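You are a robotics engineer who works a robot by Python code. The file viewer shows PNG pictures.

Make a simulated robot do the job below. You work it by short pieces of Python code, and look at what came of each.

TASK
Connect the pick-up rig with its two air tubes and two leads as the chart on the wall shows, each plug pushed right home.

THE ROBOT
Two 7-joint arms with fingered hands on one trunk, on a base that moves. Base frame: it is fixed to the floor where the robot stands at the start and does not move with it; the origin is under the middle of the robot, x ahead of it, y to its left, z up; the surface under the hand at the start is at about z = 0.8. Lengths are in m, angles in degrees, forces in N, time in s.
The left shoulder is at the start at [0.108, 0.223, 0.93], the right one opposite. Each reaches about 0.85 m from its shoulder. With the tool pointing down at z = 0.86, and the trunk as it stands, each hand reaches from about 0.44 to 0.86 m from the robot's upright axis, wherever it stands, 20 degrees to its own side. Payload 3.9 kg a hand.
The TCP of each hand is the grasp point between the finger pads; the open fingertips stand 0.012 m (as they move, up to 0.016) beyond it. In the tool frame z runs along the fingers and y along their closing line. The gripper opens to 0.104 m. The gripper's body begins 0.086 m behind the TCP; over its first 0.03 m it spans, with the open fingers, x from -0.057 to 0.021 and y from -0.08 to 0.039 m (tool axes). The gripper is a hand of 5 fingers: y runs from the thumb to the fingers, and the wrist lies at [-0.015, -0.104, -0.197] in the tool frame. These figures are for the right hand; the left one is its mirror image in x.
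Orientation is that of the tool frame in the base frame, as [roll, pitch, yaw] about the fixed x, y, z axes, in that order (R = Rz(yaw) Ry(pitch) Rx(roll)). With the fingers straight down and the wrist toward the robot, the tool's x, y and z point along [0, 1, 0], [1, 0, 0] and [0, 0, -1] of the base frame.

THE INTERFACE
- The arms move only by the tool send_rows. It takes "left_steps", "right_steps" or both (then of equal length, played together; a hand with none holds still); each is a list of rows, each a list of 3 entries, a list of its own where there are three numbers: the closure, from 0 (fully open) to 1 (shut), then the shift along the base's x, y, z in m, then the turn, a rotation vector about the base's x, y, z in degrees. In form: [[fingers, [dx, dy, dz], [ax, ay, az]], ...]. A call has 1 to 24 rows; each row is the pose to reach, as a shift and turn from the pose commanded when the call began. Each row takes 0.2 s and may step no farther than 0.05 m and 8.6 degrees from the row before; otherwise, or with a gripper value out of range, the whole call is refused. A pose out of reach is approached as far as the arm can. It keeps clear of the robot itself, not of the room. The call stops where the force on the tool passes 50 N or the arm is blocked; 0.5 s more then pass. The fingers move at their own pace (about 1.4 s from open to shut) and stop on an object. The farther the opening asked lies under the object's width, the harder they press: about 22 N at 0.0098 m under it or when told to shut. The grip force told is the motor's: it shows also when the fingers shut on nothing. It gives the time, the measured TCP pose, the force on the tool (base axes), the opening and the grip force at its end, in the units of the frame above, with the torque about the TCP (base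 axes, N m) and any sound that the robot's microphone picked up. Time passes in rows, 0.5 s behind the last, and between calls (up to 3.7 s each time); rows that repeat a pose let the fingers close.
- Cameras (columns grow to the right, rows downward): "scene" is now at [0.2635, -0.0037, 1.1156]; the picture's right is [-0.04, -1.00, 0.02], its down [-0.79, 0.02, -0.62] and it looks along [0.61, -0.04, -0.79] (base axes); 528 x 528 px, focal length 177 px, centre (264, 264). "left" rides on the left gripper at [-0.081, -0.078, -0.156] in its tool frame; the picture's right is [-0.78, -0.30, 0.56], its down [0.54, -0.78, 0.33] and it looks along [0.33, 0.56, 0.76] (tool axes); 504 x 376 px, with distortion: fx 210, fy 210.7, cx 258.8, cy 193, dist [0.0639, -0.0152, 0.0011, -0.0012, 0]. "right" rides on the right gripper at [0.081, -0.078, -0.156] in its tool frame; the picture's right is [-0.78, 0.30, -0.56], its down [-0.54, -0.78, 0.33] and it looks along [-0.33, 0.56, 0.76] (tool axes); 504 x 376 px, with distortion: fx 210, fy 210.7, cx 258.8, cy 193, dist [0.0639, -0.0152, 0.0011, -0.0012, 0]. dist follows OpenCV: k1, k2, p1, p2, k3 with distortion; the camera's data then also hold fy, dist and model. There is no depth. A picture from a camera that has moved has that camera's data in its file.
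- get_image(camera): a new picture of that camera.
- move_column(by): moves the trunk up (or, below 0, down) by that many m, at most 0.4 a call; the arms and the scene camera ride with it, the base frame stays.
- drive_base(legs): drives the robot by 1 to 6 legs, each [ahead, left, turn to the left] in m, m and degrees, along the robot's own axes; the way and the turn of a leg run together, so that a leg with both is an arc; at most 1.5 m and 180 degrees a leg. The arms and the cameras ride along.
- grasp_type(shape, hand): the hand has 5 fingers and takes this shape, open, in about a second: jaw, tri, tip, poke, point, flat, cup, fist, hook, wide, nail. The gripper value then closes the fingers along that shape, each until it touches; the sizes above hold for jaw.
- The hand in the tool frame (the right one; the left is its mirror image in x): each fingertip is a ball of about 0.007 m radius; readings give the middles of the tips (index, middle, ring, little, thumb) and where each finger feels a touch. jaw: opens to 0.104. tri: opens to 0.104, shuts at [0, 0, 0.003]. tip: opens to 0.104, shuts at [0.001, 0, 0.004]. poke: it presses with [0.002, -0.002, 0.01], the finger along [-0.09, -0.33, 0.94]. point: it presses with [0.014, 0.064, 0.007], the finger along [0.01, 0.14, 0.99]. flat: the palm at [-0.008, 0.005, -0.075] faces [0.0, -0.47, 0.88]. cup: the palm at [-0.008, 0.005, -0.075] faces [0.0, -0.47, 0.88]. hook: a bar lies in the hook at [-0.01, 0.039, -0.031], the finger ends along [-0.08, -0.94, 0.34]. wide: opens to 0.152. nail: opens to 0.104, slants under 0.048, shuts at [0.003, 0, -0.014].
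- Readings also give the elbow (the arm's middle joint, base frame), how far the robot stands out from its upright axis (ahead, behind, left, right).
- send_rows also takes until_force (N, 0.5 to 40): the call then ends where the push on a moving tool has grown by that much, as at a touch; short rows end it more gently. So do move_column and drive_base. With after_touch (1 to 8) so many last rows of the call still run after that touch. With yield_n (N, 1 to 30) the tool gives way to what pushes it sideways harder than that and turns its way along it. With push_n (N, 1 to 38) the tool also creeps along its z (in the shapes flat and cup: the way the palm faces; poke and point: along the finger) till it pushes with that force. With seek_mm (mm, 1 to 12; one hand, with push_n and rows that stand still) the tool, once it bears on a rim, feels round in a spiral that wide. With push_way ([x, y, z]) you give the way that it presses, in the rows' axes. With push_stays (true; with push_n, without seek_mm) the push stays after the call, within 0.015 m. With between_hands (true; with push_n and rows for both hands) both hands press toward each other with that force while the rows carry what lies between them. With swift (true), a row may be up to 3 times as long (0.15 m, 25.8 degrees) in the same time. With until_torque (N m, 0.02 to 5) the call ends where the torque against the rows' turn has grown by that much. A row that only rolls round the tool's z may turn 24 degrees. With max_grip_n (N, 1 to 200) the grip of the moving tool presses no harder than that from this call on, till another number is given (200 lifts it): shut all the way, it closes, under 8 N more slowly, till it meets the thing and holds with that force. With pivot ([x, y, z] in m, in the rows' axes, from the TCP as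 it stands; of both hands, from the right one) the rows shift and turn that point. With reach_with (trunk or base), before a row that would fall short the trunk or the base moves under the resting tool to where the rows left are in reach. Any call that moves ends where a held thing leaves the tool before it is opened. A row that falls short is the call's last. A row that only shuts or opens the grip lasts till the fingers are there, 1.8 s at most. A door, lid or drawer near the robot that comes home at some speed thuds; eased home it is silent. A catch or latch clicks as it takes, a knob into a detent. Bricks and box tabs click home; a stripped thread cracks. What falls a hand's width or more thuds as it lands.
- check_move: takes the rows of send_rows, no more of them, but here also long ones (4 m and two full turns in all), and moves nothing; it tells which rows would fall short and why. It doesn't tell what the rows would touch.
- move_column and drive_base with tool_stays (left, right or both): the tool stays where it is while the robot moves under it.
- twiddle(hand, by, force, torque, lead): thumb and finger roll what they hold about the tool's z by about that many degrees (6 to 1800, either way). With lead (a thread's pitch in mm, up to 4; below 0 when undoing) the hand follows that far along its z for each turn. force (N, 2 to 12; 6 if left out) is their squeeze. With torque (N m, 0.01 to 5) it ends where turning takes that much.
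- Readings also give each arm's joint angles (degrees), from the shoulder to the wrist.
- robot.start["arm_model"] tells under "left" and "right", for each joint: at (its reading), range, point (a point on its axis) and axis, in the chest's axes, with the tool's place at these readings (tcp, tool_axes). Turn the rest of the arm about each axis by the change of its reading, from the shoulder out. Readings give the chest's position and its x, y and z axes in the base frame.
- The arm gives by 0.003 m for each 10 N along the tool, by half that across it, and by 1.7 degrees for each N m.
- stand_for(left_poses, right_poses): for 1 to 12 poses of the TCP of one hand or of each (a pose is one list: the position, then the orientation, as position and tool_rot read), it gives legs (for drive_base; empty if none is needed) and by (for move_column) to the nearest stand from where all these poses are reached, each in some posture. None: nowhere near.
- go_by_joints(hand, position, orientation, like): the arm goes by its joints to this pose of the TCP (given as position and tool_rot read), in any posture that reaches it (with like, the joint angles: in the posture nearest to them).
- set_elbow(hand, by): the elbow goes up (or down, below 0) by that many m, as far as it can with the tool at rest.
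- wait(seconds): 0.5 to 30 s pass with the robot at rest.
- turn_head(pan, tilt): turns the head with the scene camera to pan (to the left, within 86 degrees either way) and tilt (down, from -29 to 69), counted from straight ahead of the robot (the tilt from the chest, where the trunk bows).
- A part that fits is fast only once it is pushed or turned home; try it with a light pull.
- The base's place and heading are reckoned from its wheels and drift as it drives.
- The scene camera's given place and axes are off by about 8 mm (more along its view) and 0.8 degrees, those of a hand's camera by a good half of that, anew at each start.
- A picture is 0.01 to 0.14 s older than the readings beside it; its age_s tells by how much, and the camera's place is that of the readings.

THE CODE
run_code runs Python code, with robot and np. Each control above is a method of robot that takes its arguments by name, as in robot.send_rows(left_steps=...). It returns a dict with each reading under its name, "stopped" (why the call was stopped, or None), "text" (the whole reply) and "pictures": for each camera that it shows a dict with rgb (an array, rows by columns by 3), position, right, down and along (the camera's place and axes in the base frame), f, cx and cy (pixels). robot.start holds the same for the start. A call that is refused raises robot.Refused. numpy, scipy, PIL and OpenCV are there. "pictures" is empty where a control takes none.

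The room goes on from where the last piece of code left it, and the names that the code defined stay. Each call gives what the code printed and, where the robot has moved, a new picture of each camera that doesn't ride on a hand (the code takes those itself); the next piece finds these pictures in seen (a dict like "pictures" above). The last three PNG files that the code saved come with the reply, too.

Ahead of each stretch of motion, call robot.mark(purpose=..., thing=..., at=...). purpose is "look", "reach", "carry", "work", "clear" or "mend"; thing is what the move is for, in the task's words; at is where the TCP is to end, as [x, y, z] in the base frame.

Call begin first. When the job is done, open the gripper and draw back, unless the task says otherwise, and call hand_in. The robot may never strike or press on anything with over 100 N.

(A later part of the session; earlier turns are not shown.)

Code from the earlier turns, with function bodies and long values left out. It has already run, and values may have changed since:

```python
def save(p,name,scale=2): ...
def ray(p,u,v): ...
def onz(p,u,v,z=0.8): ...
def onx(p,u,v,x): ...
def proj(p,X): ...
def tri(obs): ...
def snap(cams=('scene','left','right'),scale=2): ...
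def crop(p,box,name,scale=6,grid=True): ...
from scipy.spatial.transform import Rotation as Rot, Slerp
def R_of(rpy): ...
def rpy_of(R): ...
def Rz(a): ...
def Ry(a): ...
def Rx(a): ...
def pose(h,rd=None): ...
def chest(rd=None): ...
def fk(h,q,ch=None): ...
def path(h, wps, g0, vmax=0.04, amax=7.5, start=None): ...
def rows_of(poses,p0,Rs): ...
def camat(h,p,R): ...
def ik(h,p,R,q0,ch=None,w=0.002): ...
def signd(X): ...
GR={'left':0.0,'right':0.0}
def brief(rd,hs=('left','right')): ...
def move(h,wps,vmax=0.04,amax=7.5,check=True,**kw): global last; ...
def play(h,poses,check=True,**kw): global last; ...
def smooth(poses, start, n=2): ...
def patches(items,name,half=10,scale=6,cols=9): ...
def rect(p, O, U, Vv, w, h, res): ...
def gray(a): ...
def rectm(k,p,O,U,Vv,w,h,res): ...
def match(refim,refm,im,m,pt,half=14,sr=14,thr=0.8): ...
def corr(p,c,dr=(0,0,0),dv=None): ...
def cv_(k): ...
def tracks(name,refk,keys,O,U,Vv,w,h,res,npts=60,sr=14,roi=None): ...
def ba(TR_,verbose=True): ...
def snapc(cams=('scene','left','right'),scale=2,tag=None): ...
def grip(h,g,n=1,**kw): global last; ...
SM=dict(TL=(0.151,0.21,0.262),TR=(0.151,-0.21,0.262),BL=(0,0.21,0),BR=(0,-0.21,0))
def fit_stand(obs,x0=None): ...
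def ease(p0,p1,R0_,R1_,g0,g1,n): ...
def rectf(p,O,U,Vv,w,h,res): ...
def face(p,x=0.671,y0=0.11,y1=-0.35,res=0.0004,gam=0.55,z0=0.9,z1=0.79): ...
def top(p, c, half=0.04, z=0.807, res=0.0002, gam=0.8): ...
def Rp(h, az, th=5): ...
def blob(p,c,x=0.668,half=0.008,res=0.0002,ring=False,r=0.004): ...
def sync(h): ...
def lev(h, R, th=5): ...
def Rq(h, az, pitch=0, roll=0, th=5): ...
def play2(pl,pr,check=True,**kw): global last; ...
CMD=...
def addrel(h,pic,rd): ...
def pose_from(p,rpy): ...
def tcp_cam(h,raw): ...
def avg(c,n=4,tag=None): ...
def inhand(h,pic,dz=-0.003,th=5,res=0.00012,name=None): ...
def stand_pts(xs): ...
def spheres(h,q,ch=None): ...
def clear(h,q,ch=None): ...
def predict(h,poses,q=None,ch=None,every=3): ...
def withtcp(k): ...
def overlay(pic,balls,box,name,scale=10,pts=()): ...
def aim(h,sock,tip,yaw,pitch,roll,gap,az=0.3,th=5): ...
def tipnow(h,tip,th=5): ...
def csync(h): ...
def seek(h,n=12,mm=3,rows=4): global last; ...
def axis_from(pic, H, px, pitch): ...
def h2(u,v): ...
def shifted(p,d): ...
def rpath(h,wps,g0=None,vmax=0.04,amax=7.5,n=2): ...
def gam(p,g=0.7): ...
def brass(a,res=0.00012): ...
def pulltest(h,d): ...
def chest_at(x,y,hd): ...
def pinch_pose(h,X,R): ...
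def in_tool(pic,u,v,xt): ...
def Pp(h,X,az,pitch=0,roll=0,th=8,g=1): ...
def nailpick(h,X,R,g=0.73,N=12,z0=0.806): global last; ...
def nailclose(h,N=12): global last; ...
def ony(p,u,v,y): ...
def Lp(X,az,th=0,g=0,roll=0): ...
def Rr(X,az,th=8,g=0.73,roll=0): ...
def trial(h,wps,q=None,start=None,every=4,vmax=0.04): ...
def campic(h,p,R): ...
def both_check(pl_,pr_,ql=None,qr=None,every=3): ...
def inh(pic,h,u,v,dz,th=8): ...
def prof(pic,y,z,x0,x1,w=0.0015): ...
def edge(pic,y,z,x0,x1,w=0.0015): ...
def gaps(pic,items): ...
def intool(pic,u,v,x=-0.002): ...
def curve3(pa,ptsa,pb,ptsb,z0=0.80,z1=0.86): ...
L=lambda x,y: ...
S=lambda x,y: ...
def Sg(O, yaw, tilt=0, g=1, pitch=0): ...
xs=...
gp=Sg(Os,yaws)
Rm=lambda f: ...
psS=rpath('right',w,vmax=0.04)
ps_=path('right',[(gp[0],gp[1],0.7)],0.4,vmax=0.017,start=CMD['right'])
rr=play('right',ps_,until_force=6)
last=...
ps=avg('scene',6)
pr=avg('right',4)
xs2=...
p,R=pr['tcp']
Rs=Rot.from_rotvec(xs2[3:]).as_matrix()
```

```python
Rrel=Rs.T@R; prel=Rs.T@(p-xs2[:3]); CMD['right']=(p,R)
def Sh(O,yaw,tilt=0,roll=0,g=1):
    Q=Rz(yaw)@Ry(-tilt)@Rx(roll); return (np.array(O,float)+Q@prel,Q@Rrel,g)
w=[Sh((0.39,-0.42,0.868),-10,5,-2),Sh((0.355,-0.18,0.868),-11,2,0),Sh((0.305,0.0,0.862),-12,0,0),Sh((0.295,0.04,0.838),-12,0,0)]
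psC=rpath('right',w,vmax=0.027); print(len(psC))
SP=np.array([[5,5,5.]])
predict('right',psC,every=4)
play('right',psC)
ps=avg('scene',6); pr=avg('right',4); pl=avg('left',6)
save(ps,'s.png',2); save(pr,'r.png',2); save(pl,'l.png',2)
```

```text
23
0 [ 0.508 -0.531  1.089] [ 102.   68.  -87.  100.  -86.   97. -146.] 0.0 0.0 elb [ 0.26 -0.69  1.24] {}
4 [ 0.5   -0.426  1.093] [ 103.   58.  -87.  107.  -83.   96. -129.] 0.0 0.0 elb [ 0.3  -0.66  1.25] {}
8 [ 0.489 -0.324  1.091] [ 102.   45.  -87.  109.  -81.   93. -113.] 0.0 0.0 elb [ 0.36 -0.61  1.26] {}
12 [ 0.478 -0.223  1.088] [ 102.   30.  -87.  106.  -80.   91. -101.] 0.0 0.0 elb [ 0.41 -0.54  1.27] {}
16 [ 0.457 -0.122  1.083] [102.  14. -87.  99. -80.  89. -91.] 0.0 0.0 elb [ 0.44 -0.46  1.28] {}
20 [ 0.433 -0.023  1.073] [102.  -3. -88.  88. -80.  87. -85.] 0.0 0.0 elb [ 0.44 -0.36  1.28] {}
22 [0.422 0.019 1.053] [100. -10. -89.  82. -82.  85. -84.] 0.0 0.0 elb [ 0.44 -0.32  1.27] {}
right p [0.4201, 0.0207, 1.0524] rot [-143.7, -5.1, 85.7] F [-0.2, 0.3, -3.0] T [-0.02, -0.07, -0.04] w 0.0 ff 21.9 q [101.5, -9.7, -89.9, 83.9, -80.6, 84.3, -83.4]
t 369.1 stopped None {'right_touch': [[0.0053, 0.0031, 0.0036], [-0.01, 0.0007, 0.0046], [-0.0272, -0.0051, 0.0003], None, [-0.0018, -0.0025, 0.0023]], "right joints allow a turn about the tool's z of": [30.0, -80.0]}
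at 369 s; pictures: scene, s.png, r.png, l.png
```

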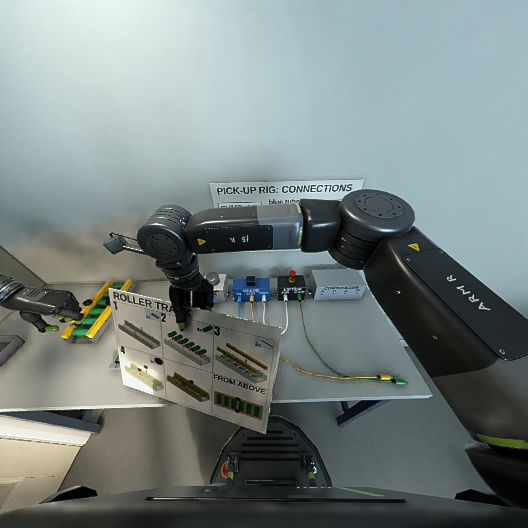

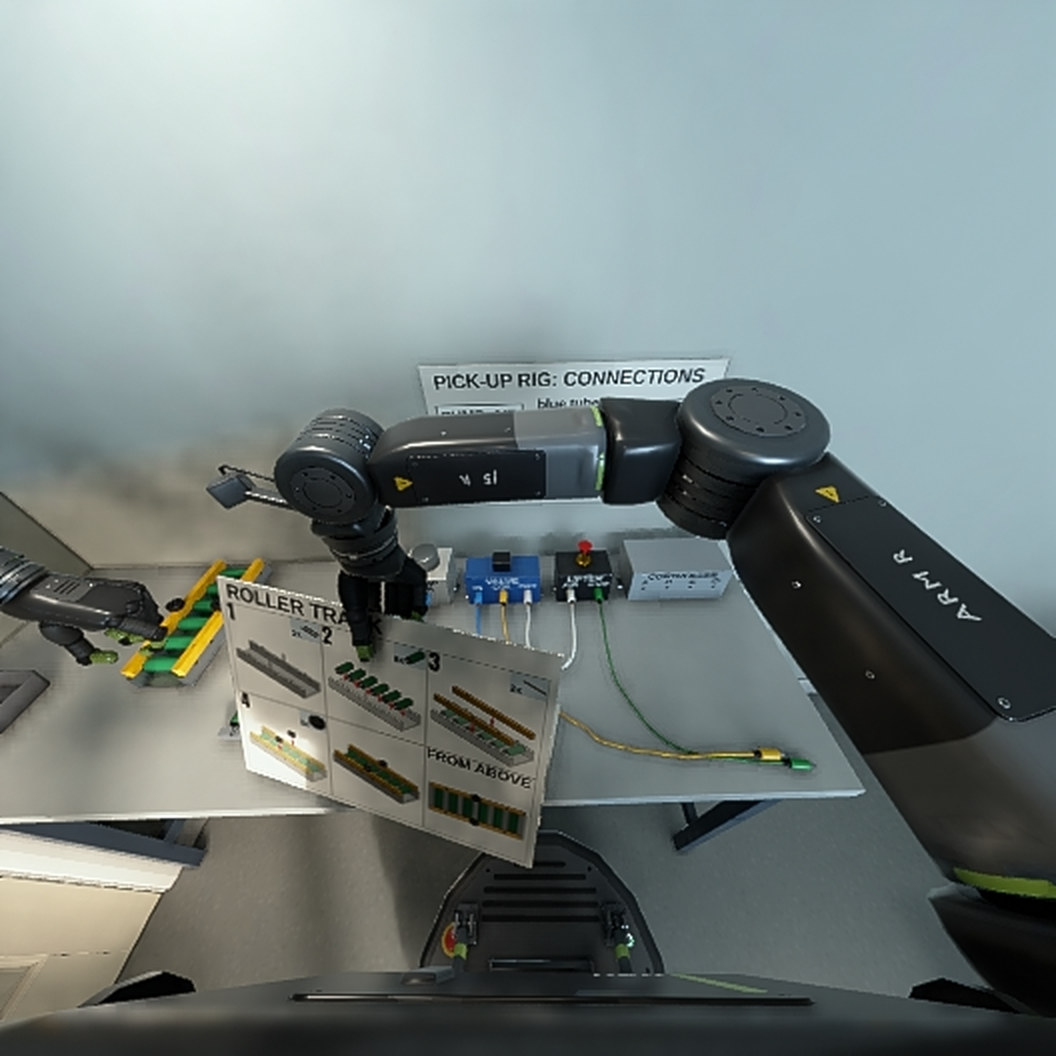

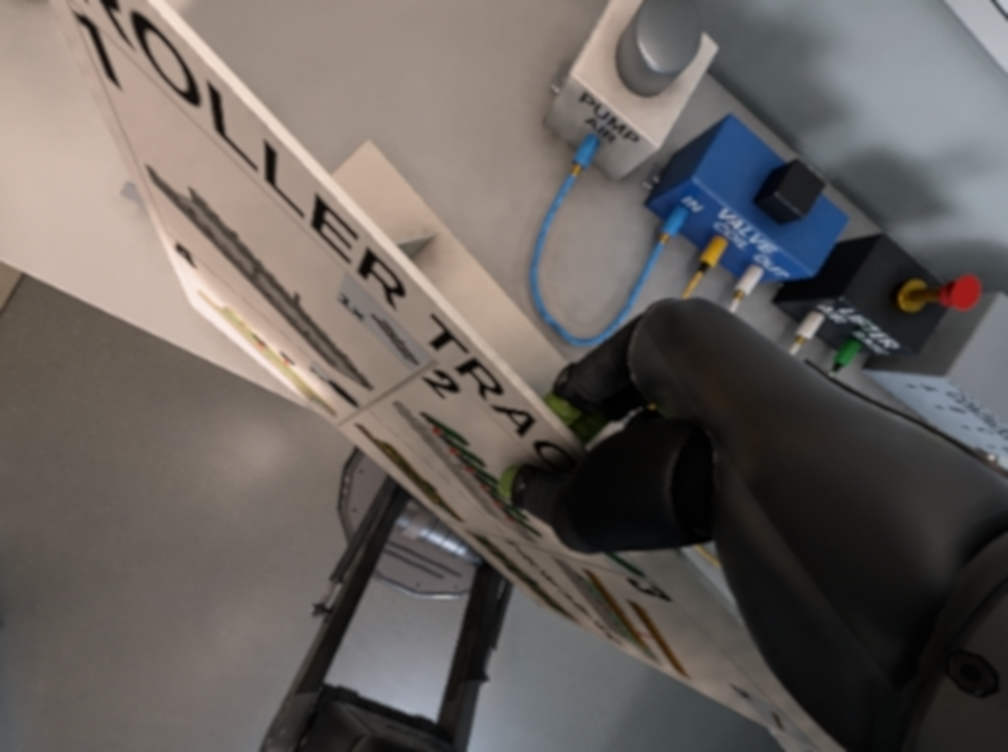

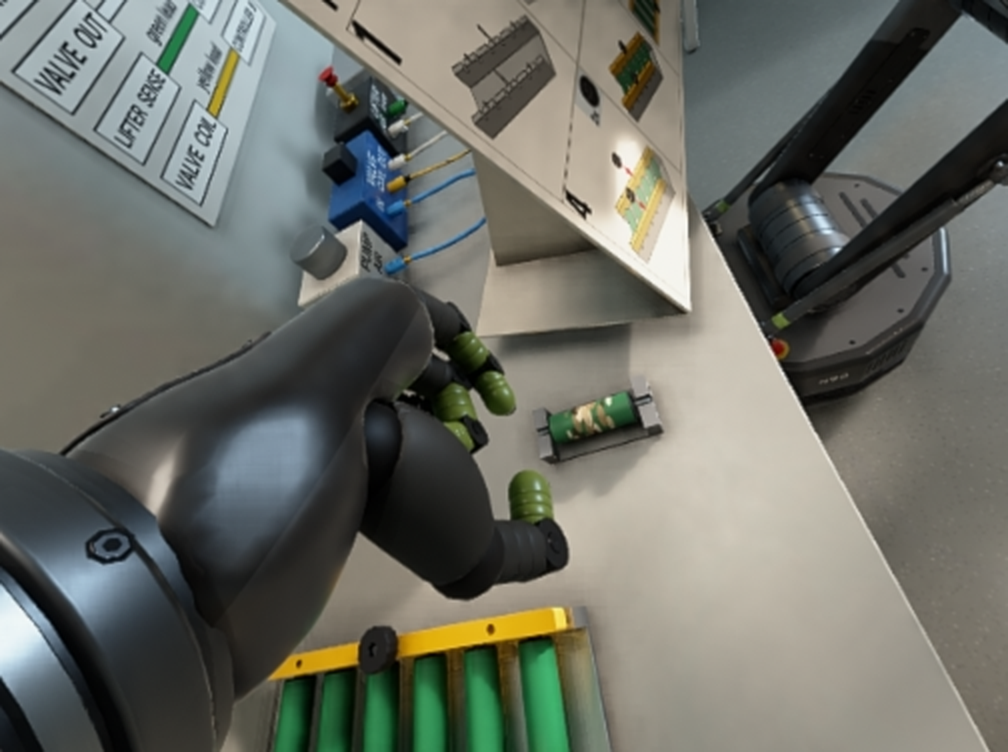

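```python
obs=[('TL',ps,108.8,288),('TR',ps,281,327.3),('BL',ps,122.8,385.5),('BR',ps,266.3,433.5),('KL',pr,185,70),('BL',pr,94.5,151),('BL',pl,345.5,155.5),('KL',pl,237.5,168)]
xs3=fit_stand(obs,np.r_[0.30,0.04,0.84,0,0,-0.2])
p,R=pr['tcp']; Rs=Rot.from_rotvec(xs3[3:]).as_matrix(); print('tcp in stand',Rs.T@(p-xs3[:3]))
crop(ps,(95,275,295,445),'a.png',5)
```

```text
O [0.3116 0.0467 0.8263] rpy [  0.894   -3.8728 -15.4007] res [-0.2 -0.9  0.4 -0.1  0.1 -1.6 -1.6  0.4 -2.3  0.6  1.3  1.7 -1.2  0.4  0.1 -0.2]
  TL [0.4942 0.2099 1.1011]
  TR [ 0.3831 -0.1951  1.0946]
  BL [0.3671 0.2492 0.8296]
  BR [ 0.256  -0.1558  0.823 ]
  KL [0.5499 0.1988 0.8424]
  KR [ 0.4388 -0.2062  0.8359]
tcp in stand [0.1277 0.0079 0.2185]
at 369 s; pictures: a.png
```

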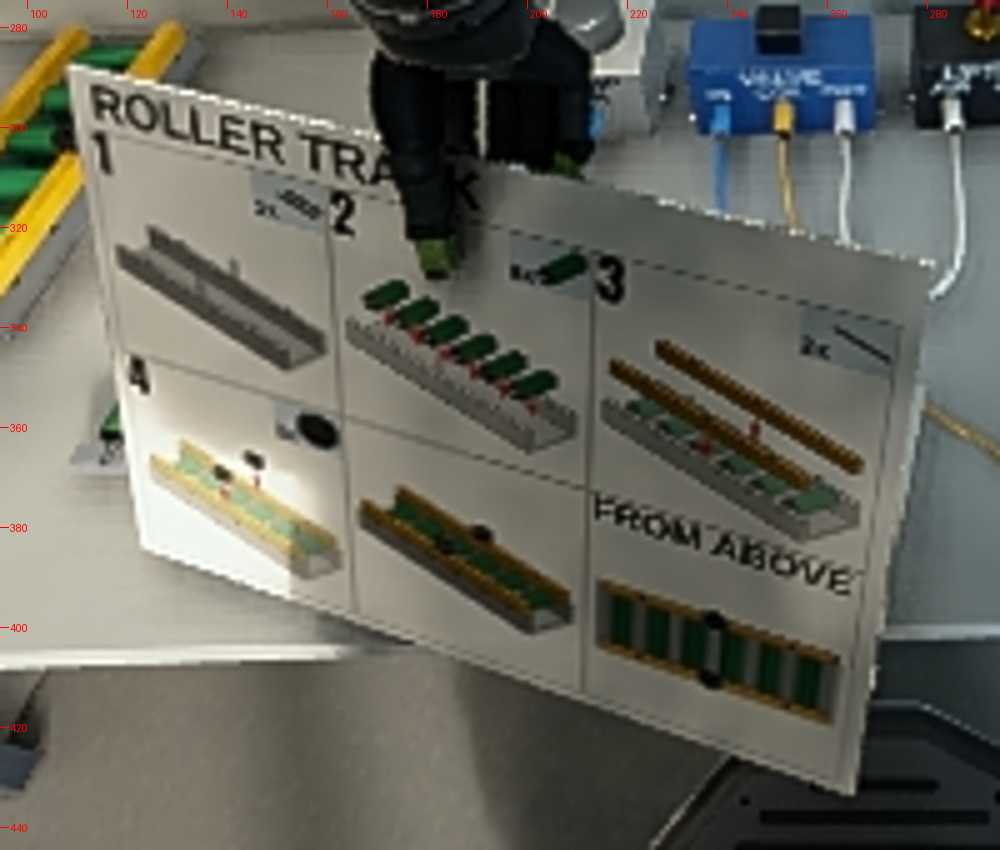

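```python
CMD['right']=(p,R); print(p)
R1=Rz(-15)@Rx(-0.9)@Rz(15)@R
play('right',rpath('right',[(p+[-0.009,0.005,-0.021],R1,1)],vmax=0.008))
pa=CMD['right'][0]
ps_=path('right',[(pa+[0.001,0,-0.005],R1,1),(pa+[0.009,-0.002,-0.0105],R1,1),(pa+[0.009,-0.002,-0.016],R1,1)],1,vmax=0.0025,start=CMD['right'])
play('right',ps_,until_force=3.5,check=False)
ps=avg('scene',6); pr=avg('right',4); pl=avg('left',6); print(pr['tcp'][0])
crop(ps,(95,275,295,445),'a.png',5); save(pr,'r.png',2); save(pl,'l.png',2)
```

```text
[0.4214 0.0211 1.053 ]
right p [0.4113, 0.0256, 1.0335] rot [-143.3, -3.9, 85.7] F [0.3, 0.6, -3.2] T [0.01, -0.07, -0.01] w 0.0 ff 21.8 q [100.1, -11.4, -91.7, 83.7, -81.6, 83.5, -82.1]
t 370.2 stopped None {'right_touch': [[0.0049, 0.0023, 0.0036], [-0.0099, -0.0009, 0.0055], [-0.0274, -0.0047, 0.0], None, [-0.0017, -0.0017, 0.002]], "right joints allow a turn about the tool's z of": [30.0, -80.0]}
right p [0.4199, 0.0237, 1.0226] rot [-143.2, -3.9, 85.8] F [0.9, -1.0, -2.7] T [0.03, -0.02, -0.01] w 0.0 ff 22.2 q [98.9, -11.0, -92.7, 82.7, -82.4, 82.8, -83.7]
t 372.6 stopped stopped in row 10 (right hand): the force on the tool changed by as much as was asked; the commanded pose now lies on the row's line, as far along as the tool got {'right_touch': [[0.0045, 0.0018, 0.0036], [-0.0096, -0.0009, 0.0049], [-0.0264, -0.005, -0.0002], None, [-0.0013, -0.0017, 0.0016]], "right joints allow a turn about the tool's z of": [30.0, -80.0], 'stopped in row 10 (right hand)': "the force on the tool changed by as much as was asked; the commanded pose now lies on the row's line, as far along as the tool got"}
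[0.4218 0.0239 1.0214]
at 373 s; pictures: scene, a.png, r.png, l.png
```

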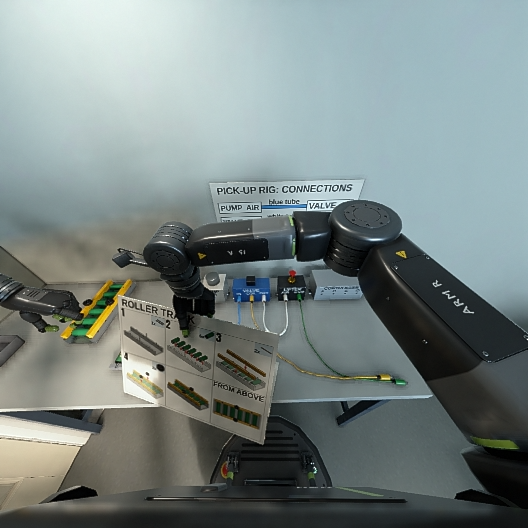

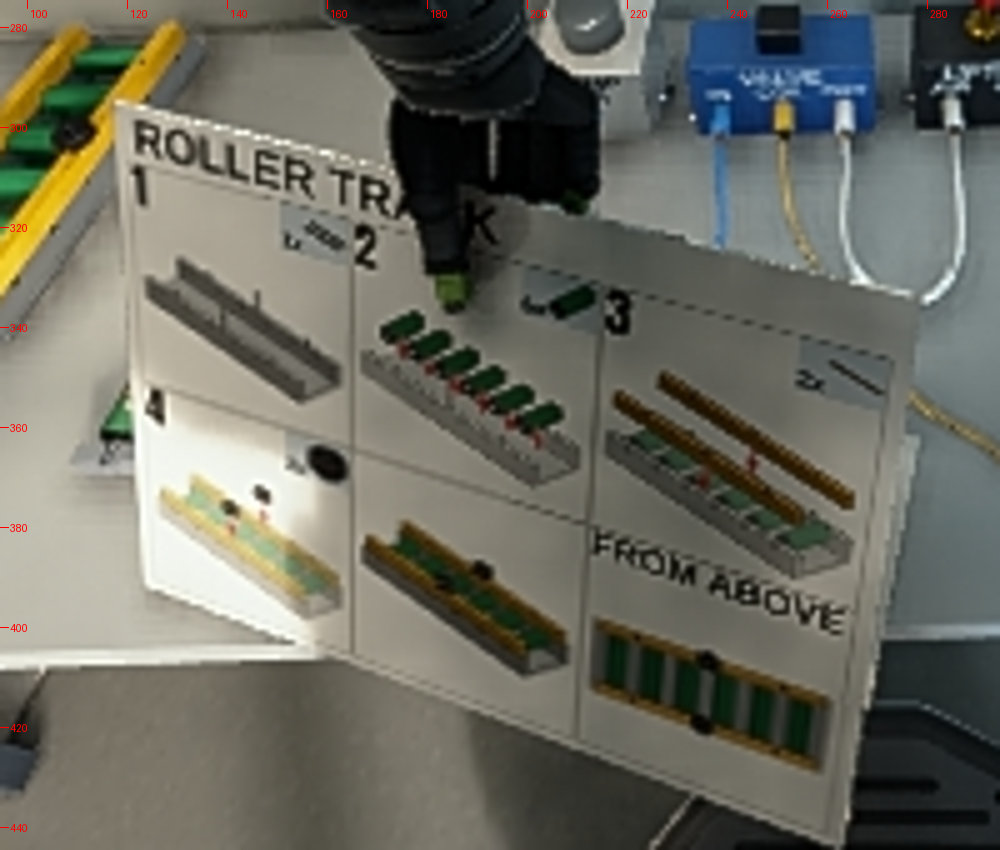

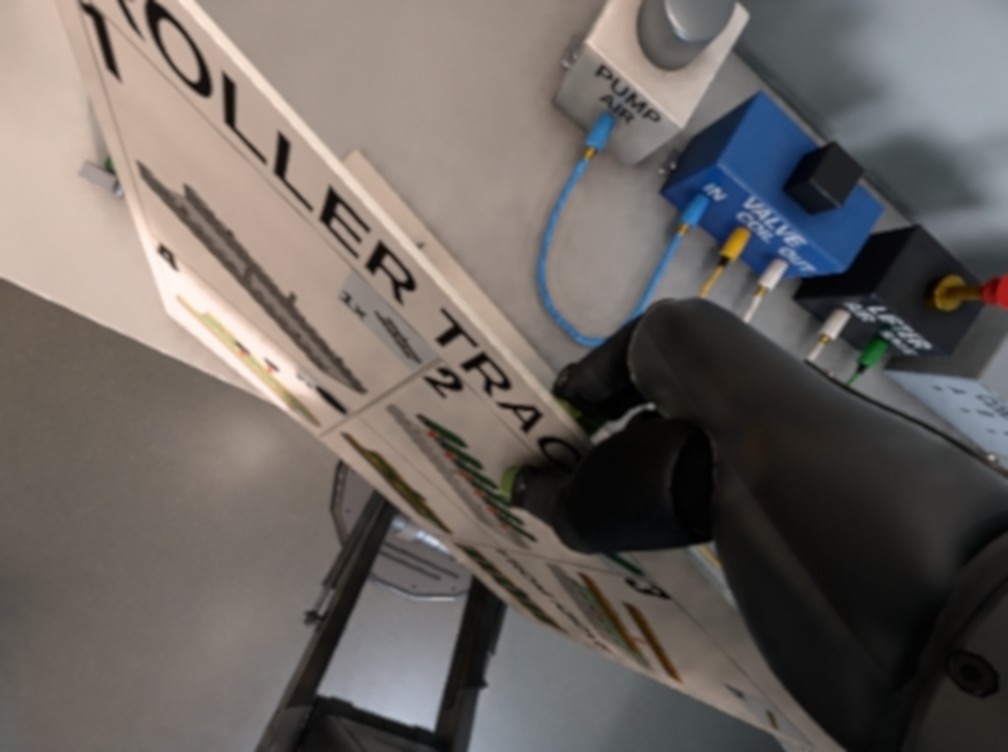

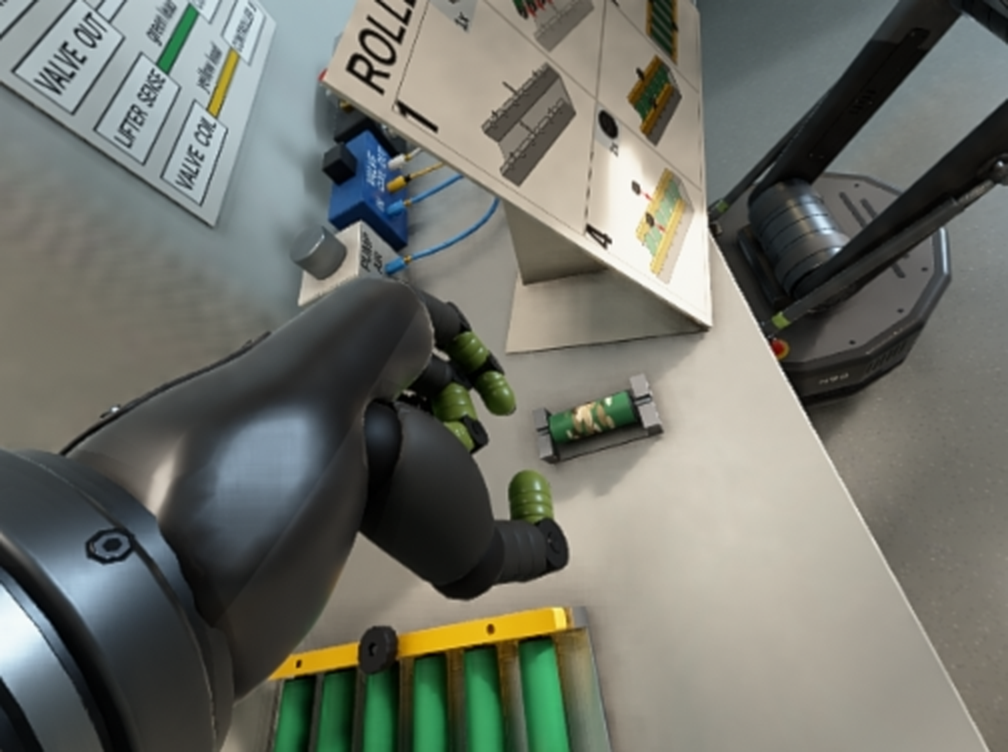

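```python
obs=[('TL',ps,117.3,294.8),('TR',ps,278.2,333.3),('BL',ps,123.8,392),('BR',ps,262.5,444),('KL',pr,177.5,74.5),('BL',pr,83,155),('BL',pl,355.5,164),('KL',pl,253,176),('KR',ps,278.3,361.5)]
xs4=fit_stand(obs,xs3)
p,R=pr['tcp']; CMD['right']=(p,R)
O4=xs4[:2]; yaw4=rpy_of(Rot.from_rotvec(xs4[3:]).as_matrix())[2]
Of=np.array([0.402,-0.019]); yawf=3.66
def slide(f,lift=0.001):
    O=O4+(Of-O4)*f; D=Rz((yawf-yaw4)*f); q=D@(p-np.r_[O4,0])+np.r_[O,lift]
    return (q,D@R,1)
robot.mark(purpose='carry',thing='ROLLER TRACK card stand back to its place',at=list(map(float,slide(1,0)[0])))
ps_=[slide(0.01)]+[slide(f) for f in np.linspace(0.04,0.4,9)]
play('right',ps_,until_force=5)
ps=avg('scene',6); pr=avg('right',4); pl=avg('left',6); print(pr['tcp'][0])
crop(ps,(115,270,335,430),'a.png',5); save(pr,'r.png',2); save(pl,'l.png',2)
```

```text
O [0.2975 0.0525 0.8047] rpy [ -0.1654   0.0162 -15.9522] res [-0.4 -0.5  0.1 -0.2 -0.4 -0.6 -0.2  0.1 -1.   0.4  0.8  0.9 -0.7  0.1 -0.6  0.4 -0.3  0.9]
  TL [0.5007 0.2136 1.066 ]
  TR [ 0.3853 -0.1902  1.0672]
  BL [0.3552 0.2544 0.8041]
  BR [ 0.2398 -0.1494  0.8053]
  KL [0.5379 0.2022 0.804 ]
  KR [ 0.4225 -0.2016  0.8052]
right p [0.4674, 0.0116, 1.025] rot [-143.1, -4.2, 93.5] F [0.2, 0.0, -1.6] T [0.0, 0.0, -0.02] w 0.0 ff 21.6 q [97.7, -10.3, -92.3, 73.9, -82.1, 84.1, -100.8]
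t 375.6 stopped None {'right_touch': [[0.0047, 0.0034, 0.0045], [-0.0105, -0.0008, 0.0048], [-0.0264, -0.0052, -0.0003], None, [-0.0016, -0.0014, 0.0019]], "right joints allow a turn about the tool's z of": [30.0, -60.0]}
[0.4669 0.0115 1.0226]
at 376 s; pictures: scene, a.png, r.png, l.png
```

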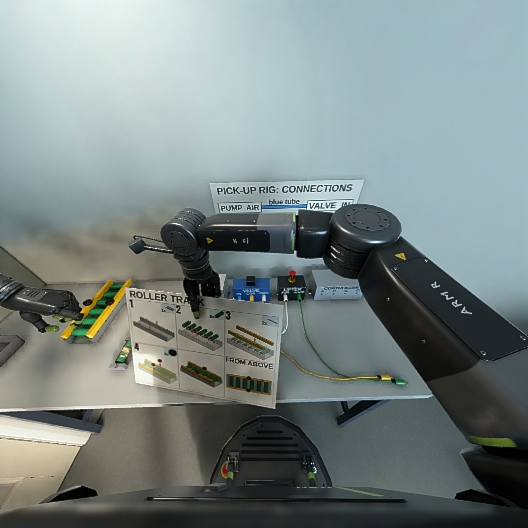

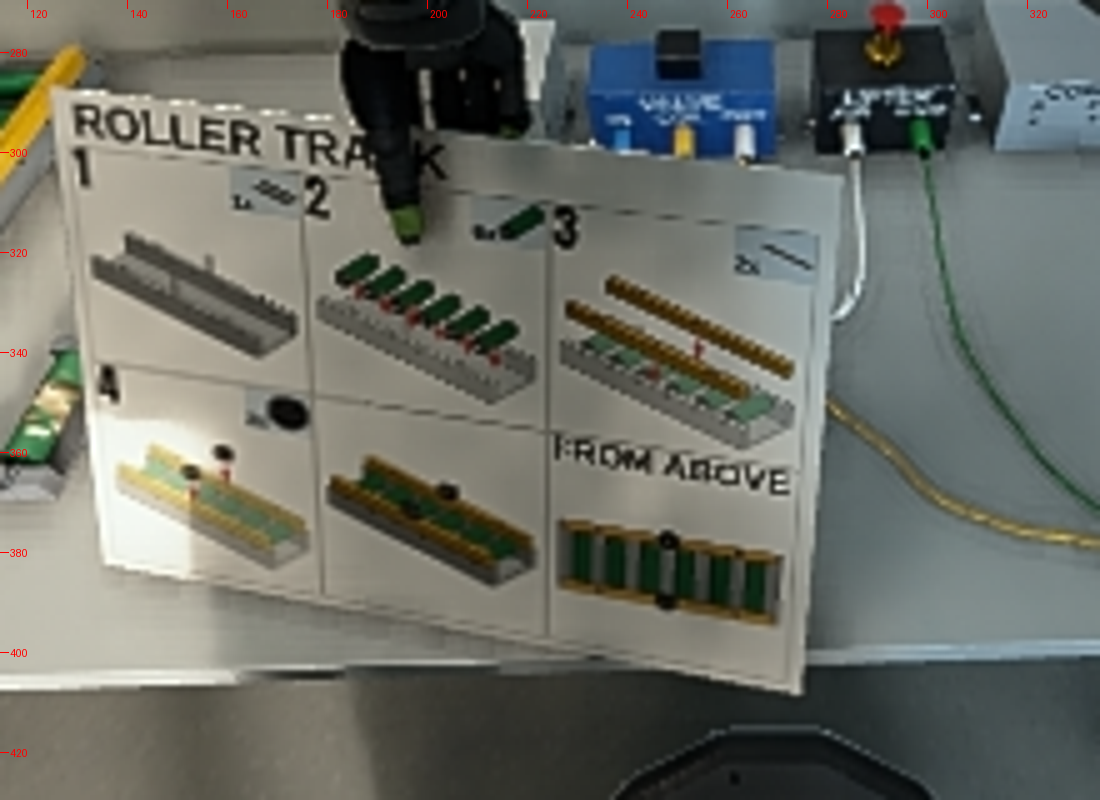

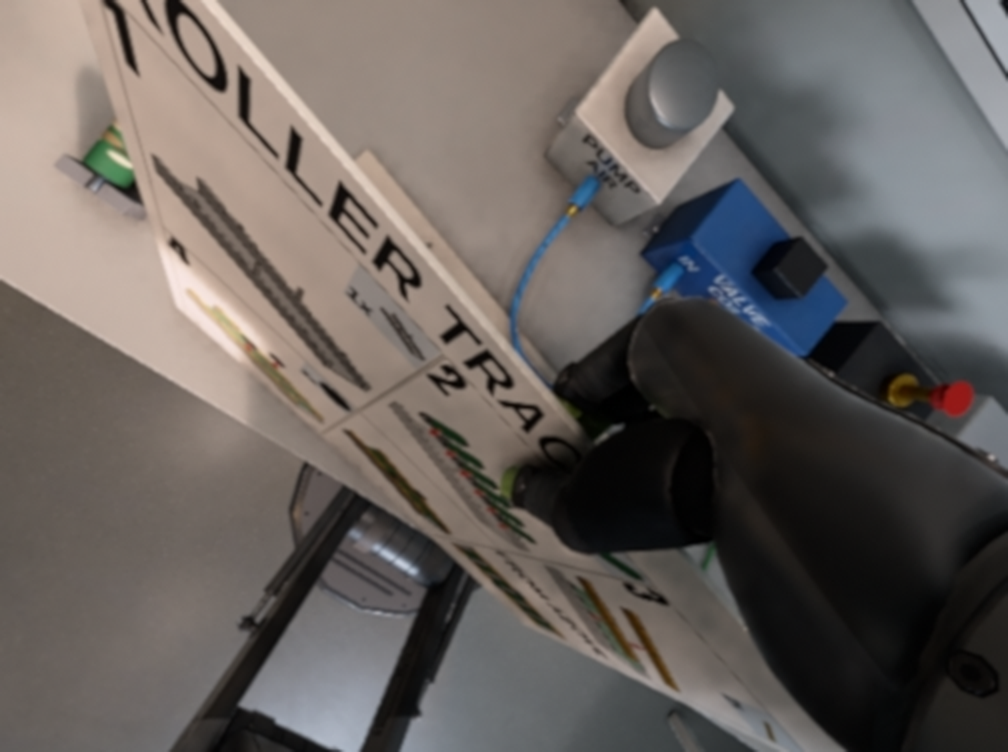

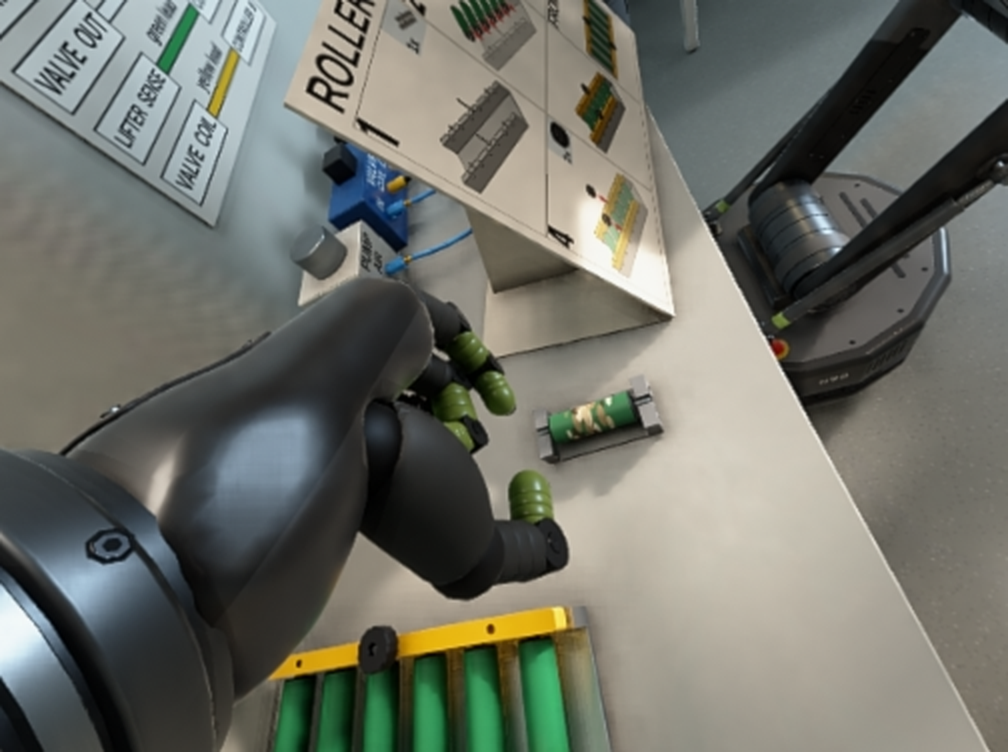

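```python
obs=[('TL',ps,124.8,287.2),('TR',ps,283,304.8),('BL',ps,135.6,382.6),('BR',ps,275.3,408.5),('KL',pr,184,74.5),('BL',pr,88,152),('BL',pl,337.5,159.5)]
xs5=fit_stand(obs,xs4)
R5=Rot.from_rotvec(xs5[3:]).as_matrix(); KR=xs5[:3]+R5@np.array(SM['KR']); print(proj(ps,KR))
ps=avg('scene',16); crop(ps,(265,325,315,380),'a.png',16)
print([onz(ps,u,v,0.803).round(3).tolist() for u,v in((281,350),(287,354.5),(294,360.5),(300,367.5),(310,373.5))])
```

```text
O [0.3417 0.0249 0.8043] rpy [-0.4206 -0.1988 -9.8021] res [ 0.1 -0.1 -0.3  0.  -0.1 -0.2 -1.1  0.4 -1.4  0.3  0.9  0.1 -0.9 -0.7]
  TL [0.5257 0.2081 1.0653]
  TR [ 0.4542 -0.2057  1.0683]
  BL [0.3775 0.2318 0.8027]
  BR [ 0.306  -0.1821  0.8058]
  KL [0.5647 0.1994 0.8034]
  KR [ 0.4932 -0.2144  0.8065]
[[280.172  340.3522]]
[[0.462, -0.215, 0.803], [0.447, -0.233, 0.803], [0.428, -0.254, 0.803], [0.407, -0.269, 0.803], [0.389, -0.297, 0.803]]
at 376 s; pictures: a.png
```

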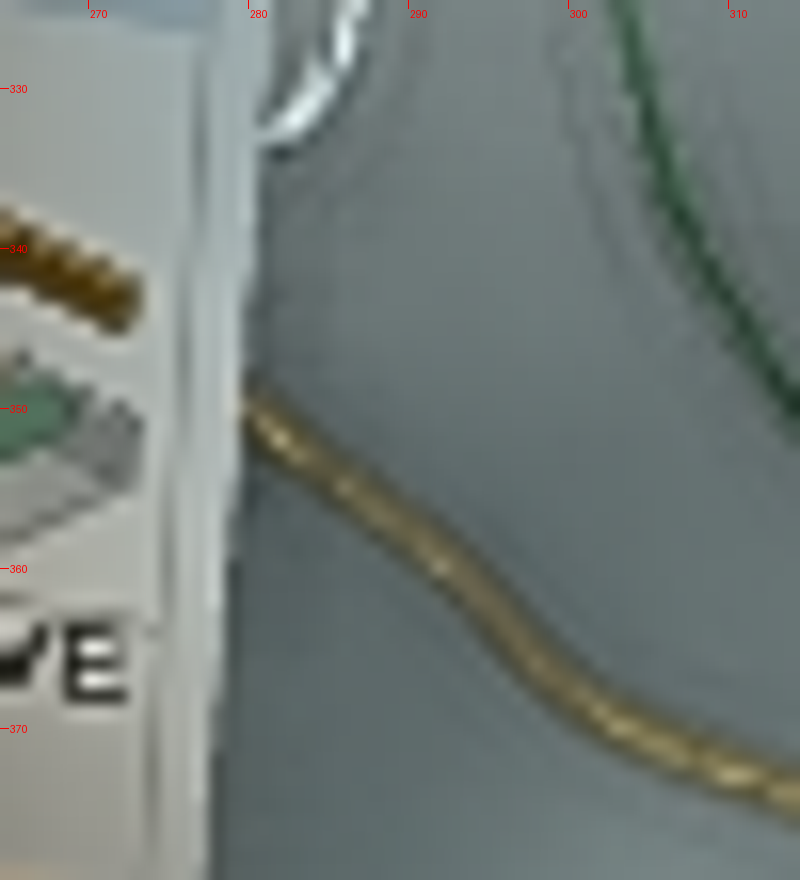

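```python
robot.mark(purpose='look',thing='yellow lead at the card stand\'s foot',at=list(map(float,CMD['right'][0])))
last=robot.turn_head(pan=-40,tilt=45)
ps=avg('scene',16); print(ps['position']); save(ps,'s.png',2)
u,v=proj(ps,KR)[0]; print(u,v); crop(ps,(int(u)-30,int(v)-20,int(u)+25,int(v)+35),'a.png',16)
```

```text
[ 0.1805 -0.2173  1.4091]
203.9682723327976 338.3623833477114
at 377 s; pictures: scene, s.png, a.png
```

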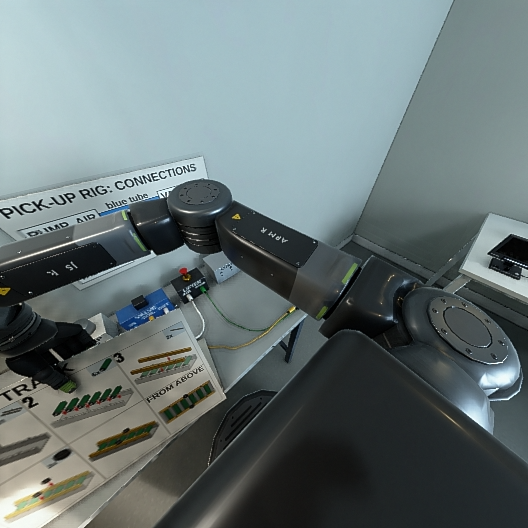

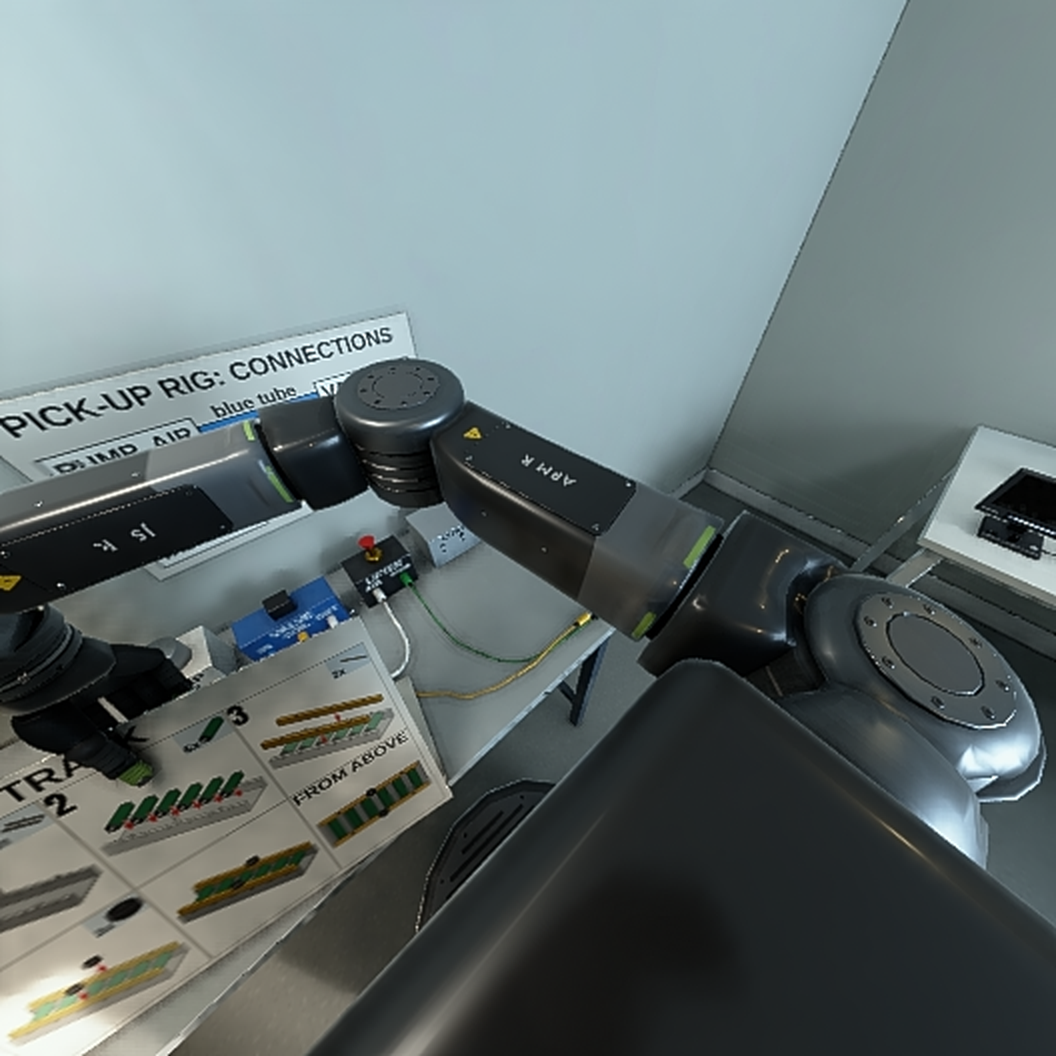

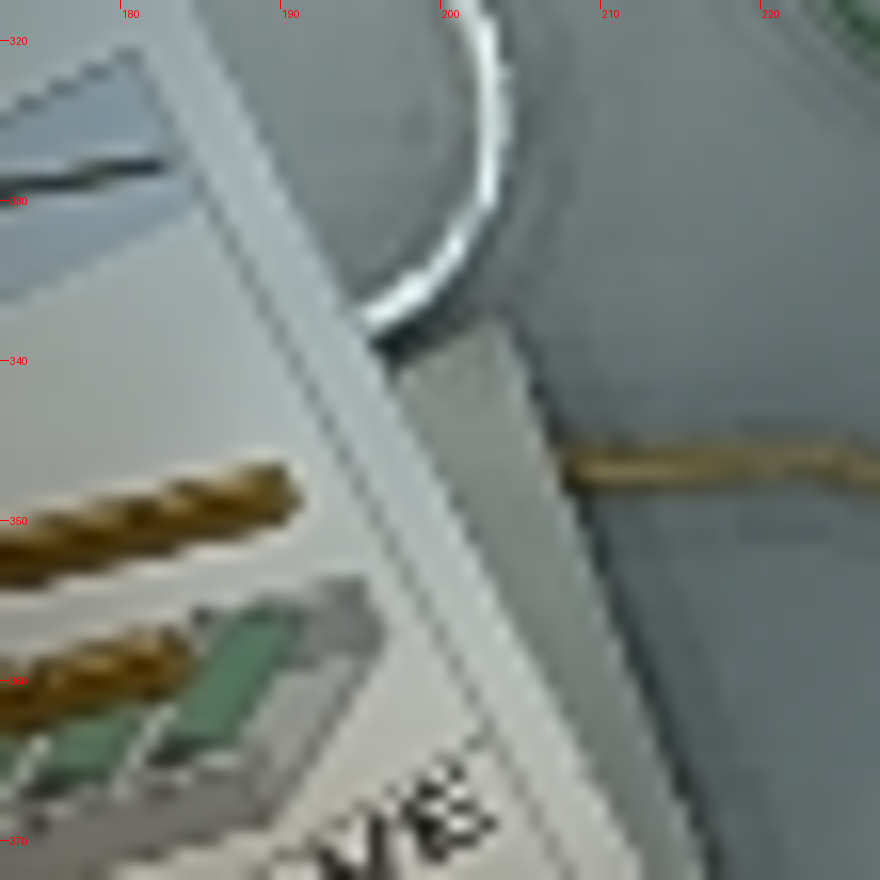

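```python
def slide2(f,lift,roll=0,dx=0):
    O=O4+(Of-O4)*f; y_=yaw4+(yawf-yaw4)*f; D=Rz((yawf-yaw4)*f); q=D@(p-np.r_[O4,0])+np.r_[O,lift]+[dx,0,0]
    return (q,Rz(y_)@Rx(roll)@Rz(-y_)@D@R,1)
robot.mark(purpose='mend',thing='card stand off the yellow lead',at=list(map(float,slide2(0.04,0.004,2)[0])))
ps_=[slide2(0.39,0.005),slide2(0.34,0.008),slide2(0.26,0.008),slide2(0.18,0.008),slide2(0.10,0.008),slide2(0.04,0.008,0.3),slide2(0.02,0.007,0.8)]
play('right',ps_,until_force=6)
ps=avg('scene',12); u,v=proj(ps,[0.44,-0.205,0.803])[0]; crop(ps,(int(u)-30,int(v)-30,int(u)+25,int(v)+25),'a.png',16); pl=avg('left',4); save(pl,'l.png',2)
```

```text
right p [0.4227, 0.0208, 1.0279] rot [-143.6, -4.8, 86.1] F [-0.3, 0.1, -2.7] T [-0.05, -0.07, -0.04] w 0.0 ff 22.1 q [99.2, -10.0, -92.0, 83.5, -82.6, 82.6, -84.1]
t 379.4 stopped None {'right_touch': [[0.0051, 0.0031, 0.0041], [-0.0117, -0.001, 0.0048], [-0.0261, -0.004, 0.0001], None, [-0.0018, -0.0016, 0.002]], "right joints allow a turn about the tool's z of": [30.0, -80.0]}
at 379 s; pictures: scene, a.png, l.png
```

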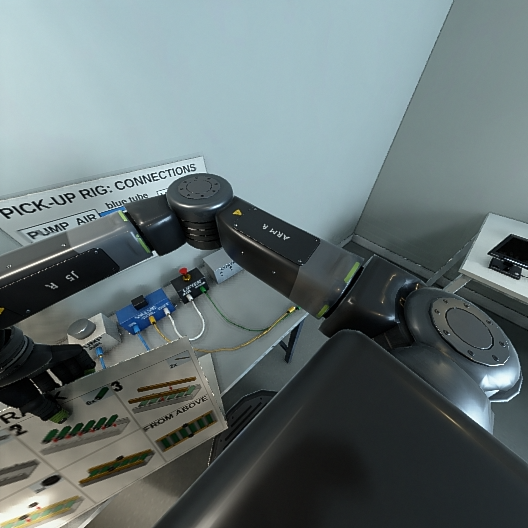

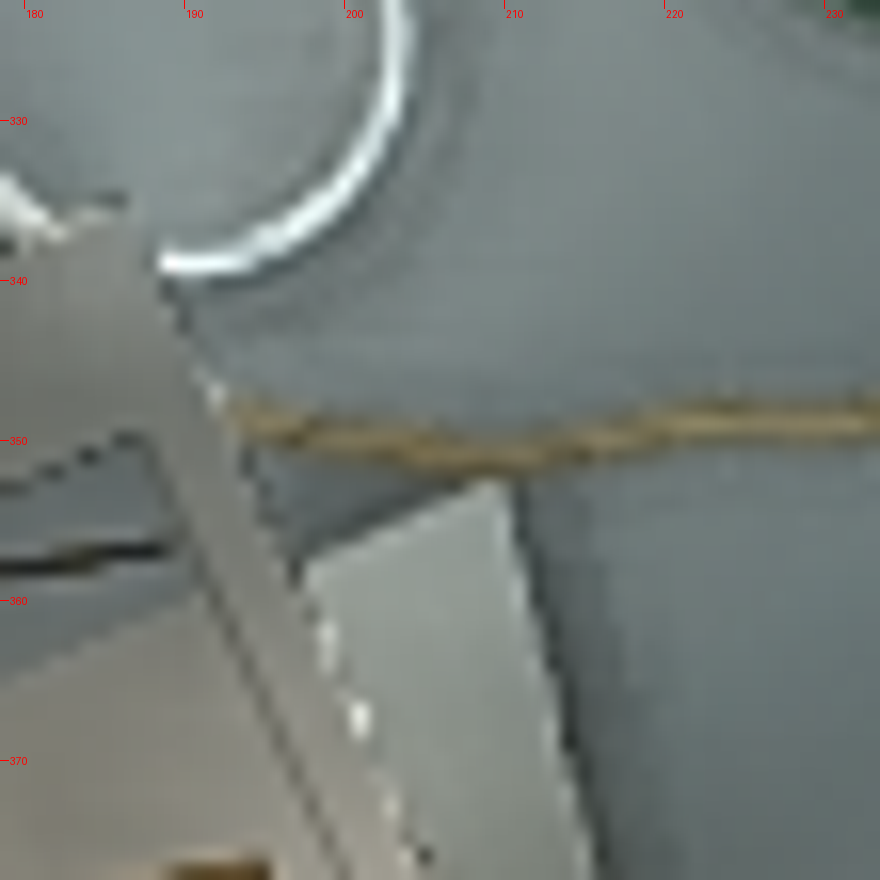

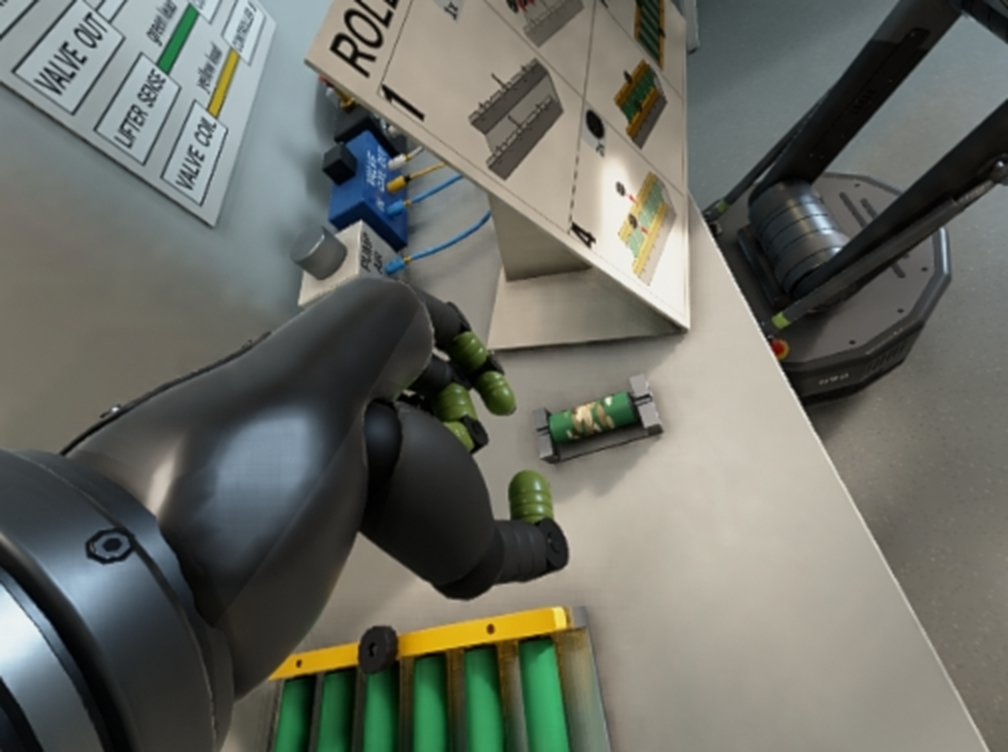

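```python
robot.mark(purpose='carry',thing='ROLLER TRACK card stand back to its place',at=list(map(float,slide(1,0)[0])))
ps_=[slide2(0.01,0.0055,1.6),slide2(0.0,0.003,2.3),slide2(0.03,0.003,2.3),slide2(0.06,0.003,2.3),slide2(0.095,0.003,2.3),slide2(0.13,0.003,2.3),slide2(0.165,0.003,2.3),slide2(0.2,0.003,2.3),slide2(0.235,0.003,2.3)]
play('right',ps_,until_force=5)
ps=avg('scene',12); u,v=proj(ps,[0.46,-0.205,0.803])[0]; crop(ps,(int(u)-30,int(v)-30,int(u)+25,int(v)+25),'a.png',16); pl=avg('left',4); save(pl,'l.png',2)
```

```text
right p [0.4466, 0.016, 1.0255] rot [-143.7, -6.2, 90.3] F [-0.7, -0.3, -2.7] T [-0.05, -0.07, -0.01] w 0.0 ff 22.0 q [97.8, -8.8, -92.0, 80.2, -83.3, 81.7, -92.6]
t 381.6 stopped None {'right_touch': [[0.0047, 0.0027, 0.0035], [-0.0111, -0.001, 0.0047], [-0.0263, -0.0057, 0.0005], None, [-0.002, -0.0024, 0.0019]], "right joints allow a turn about the tool's z of": [40.0, -70.0]}
at 382 s; pictures: scene, a.png, l.png
```

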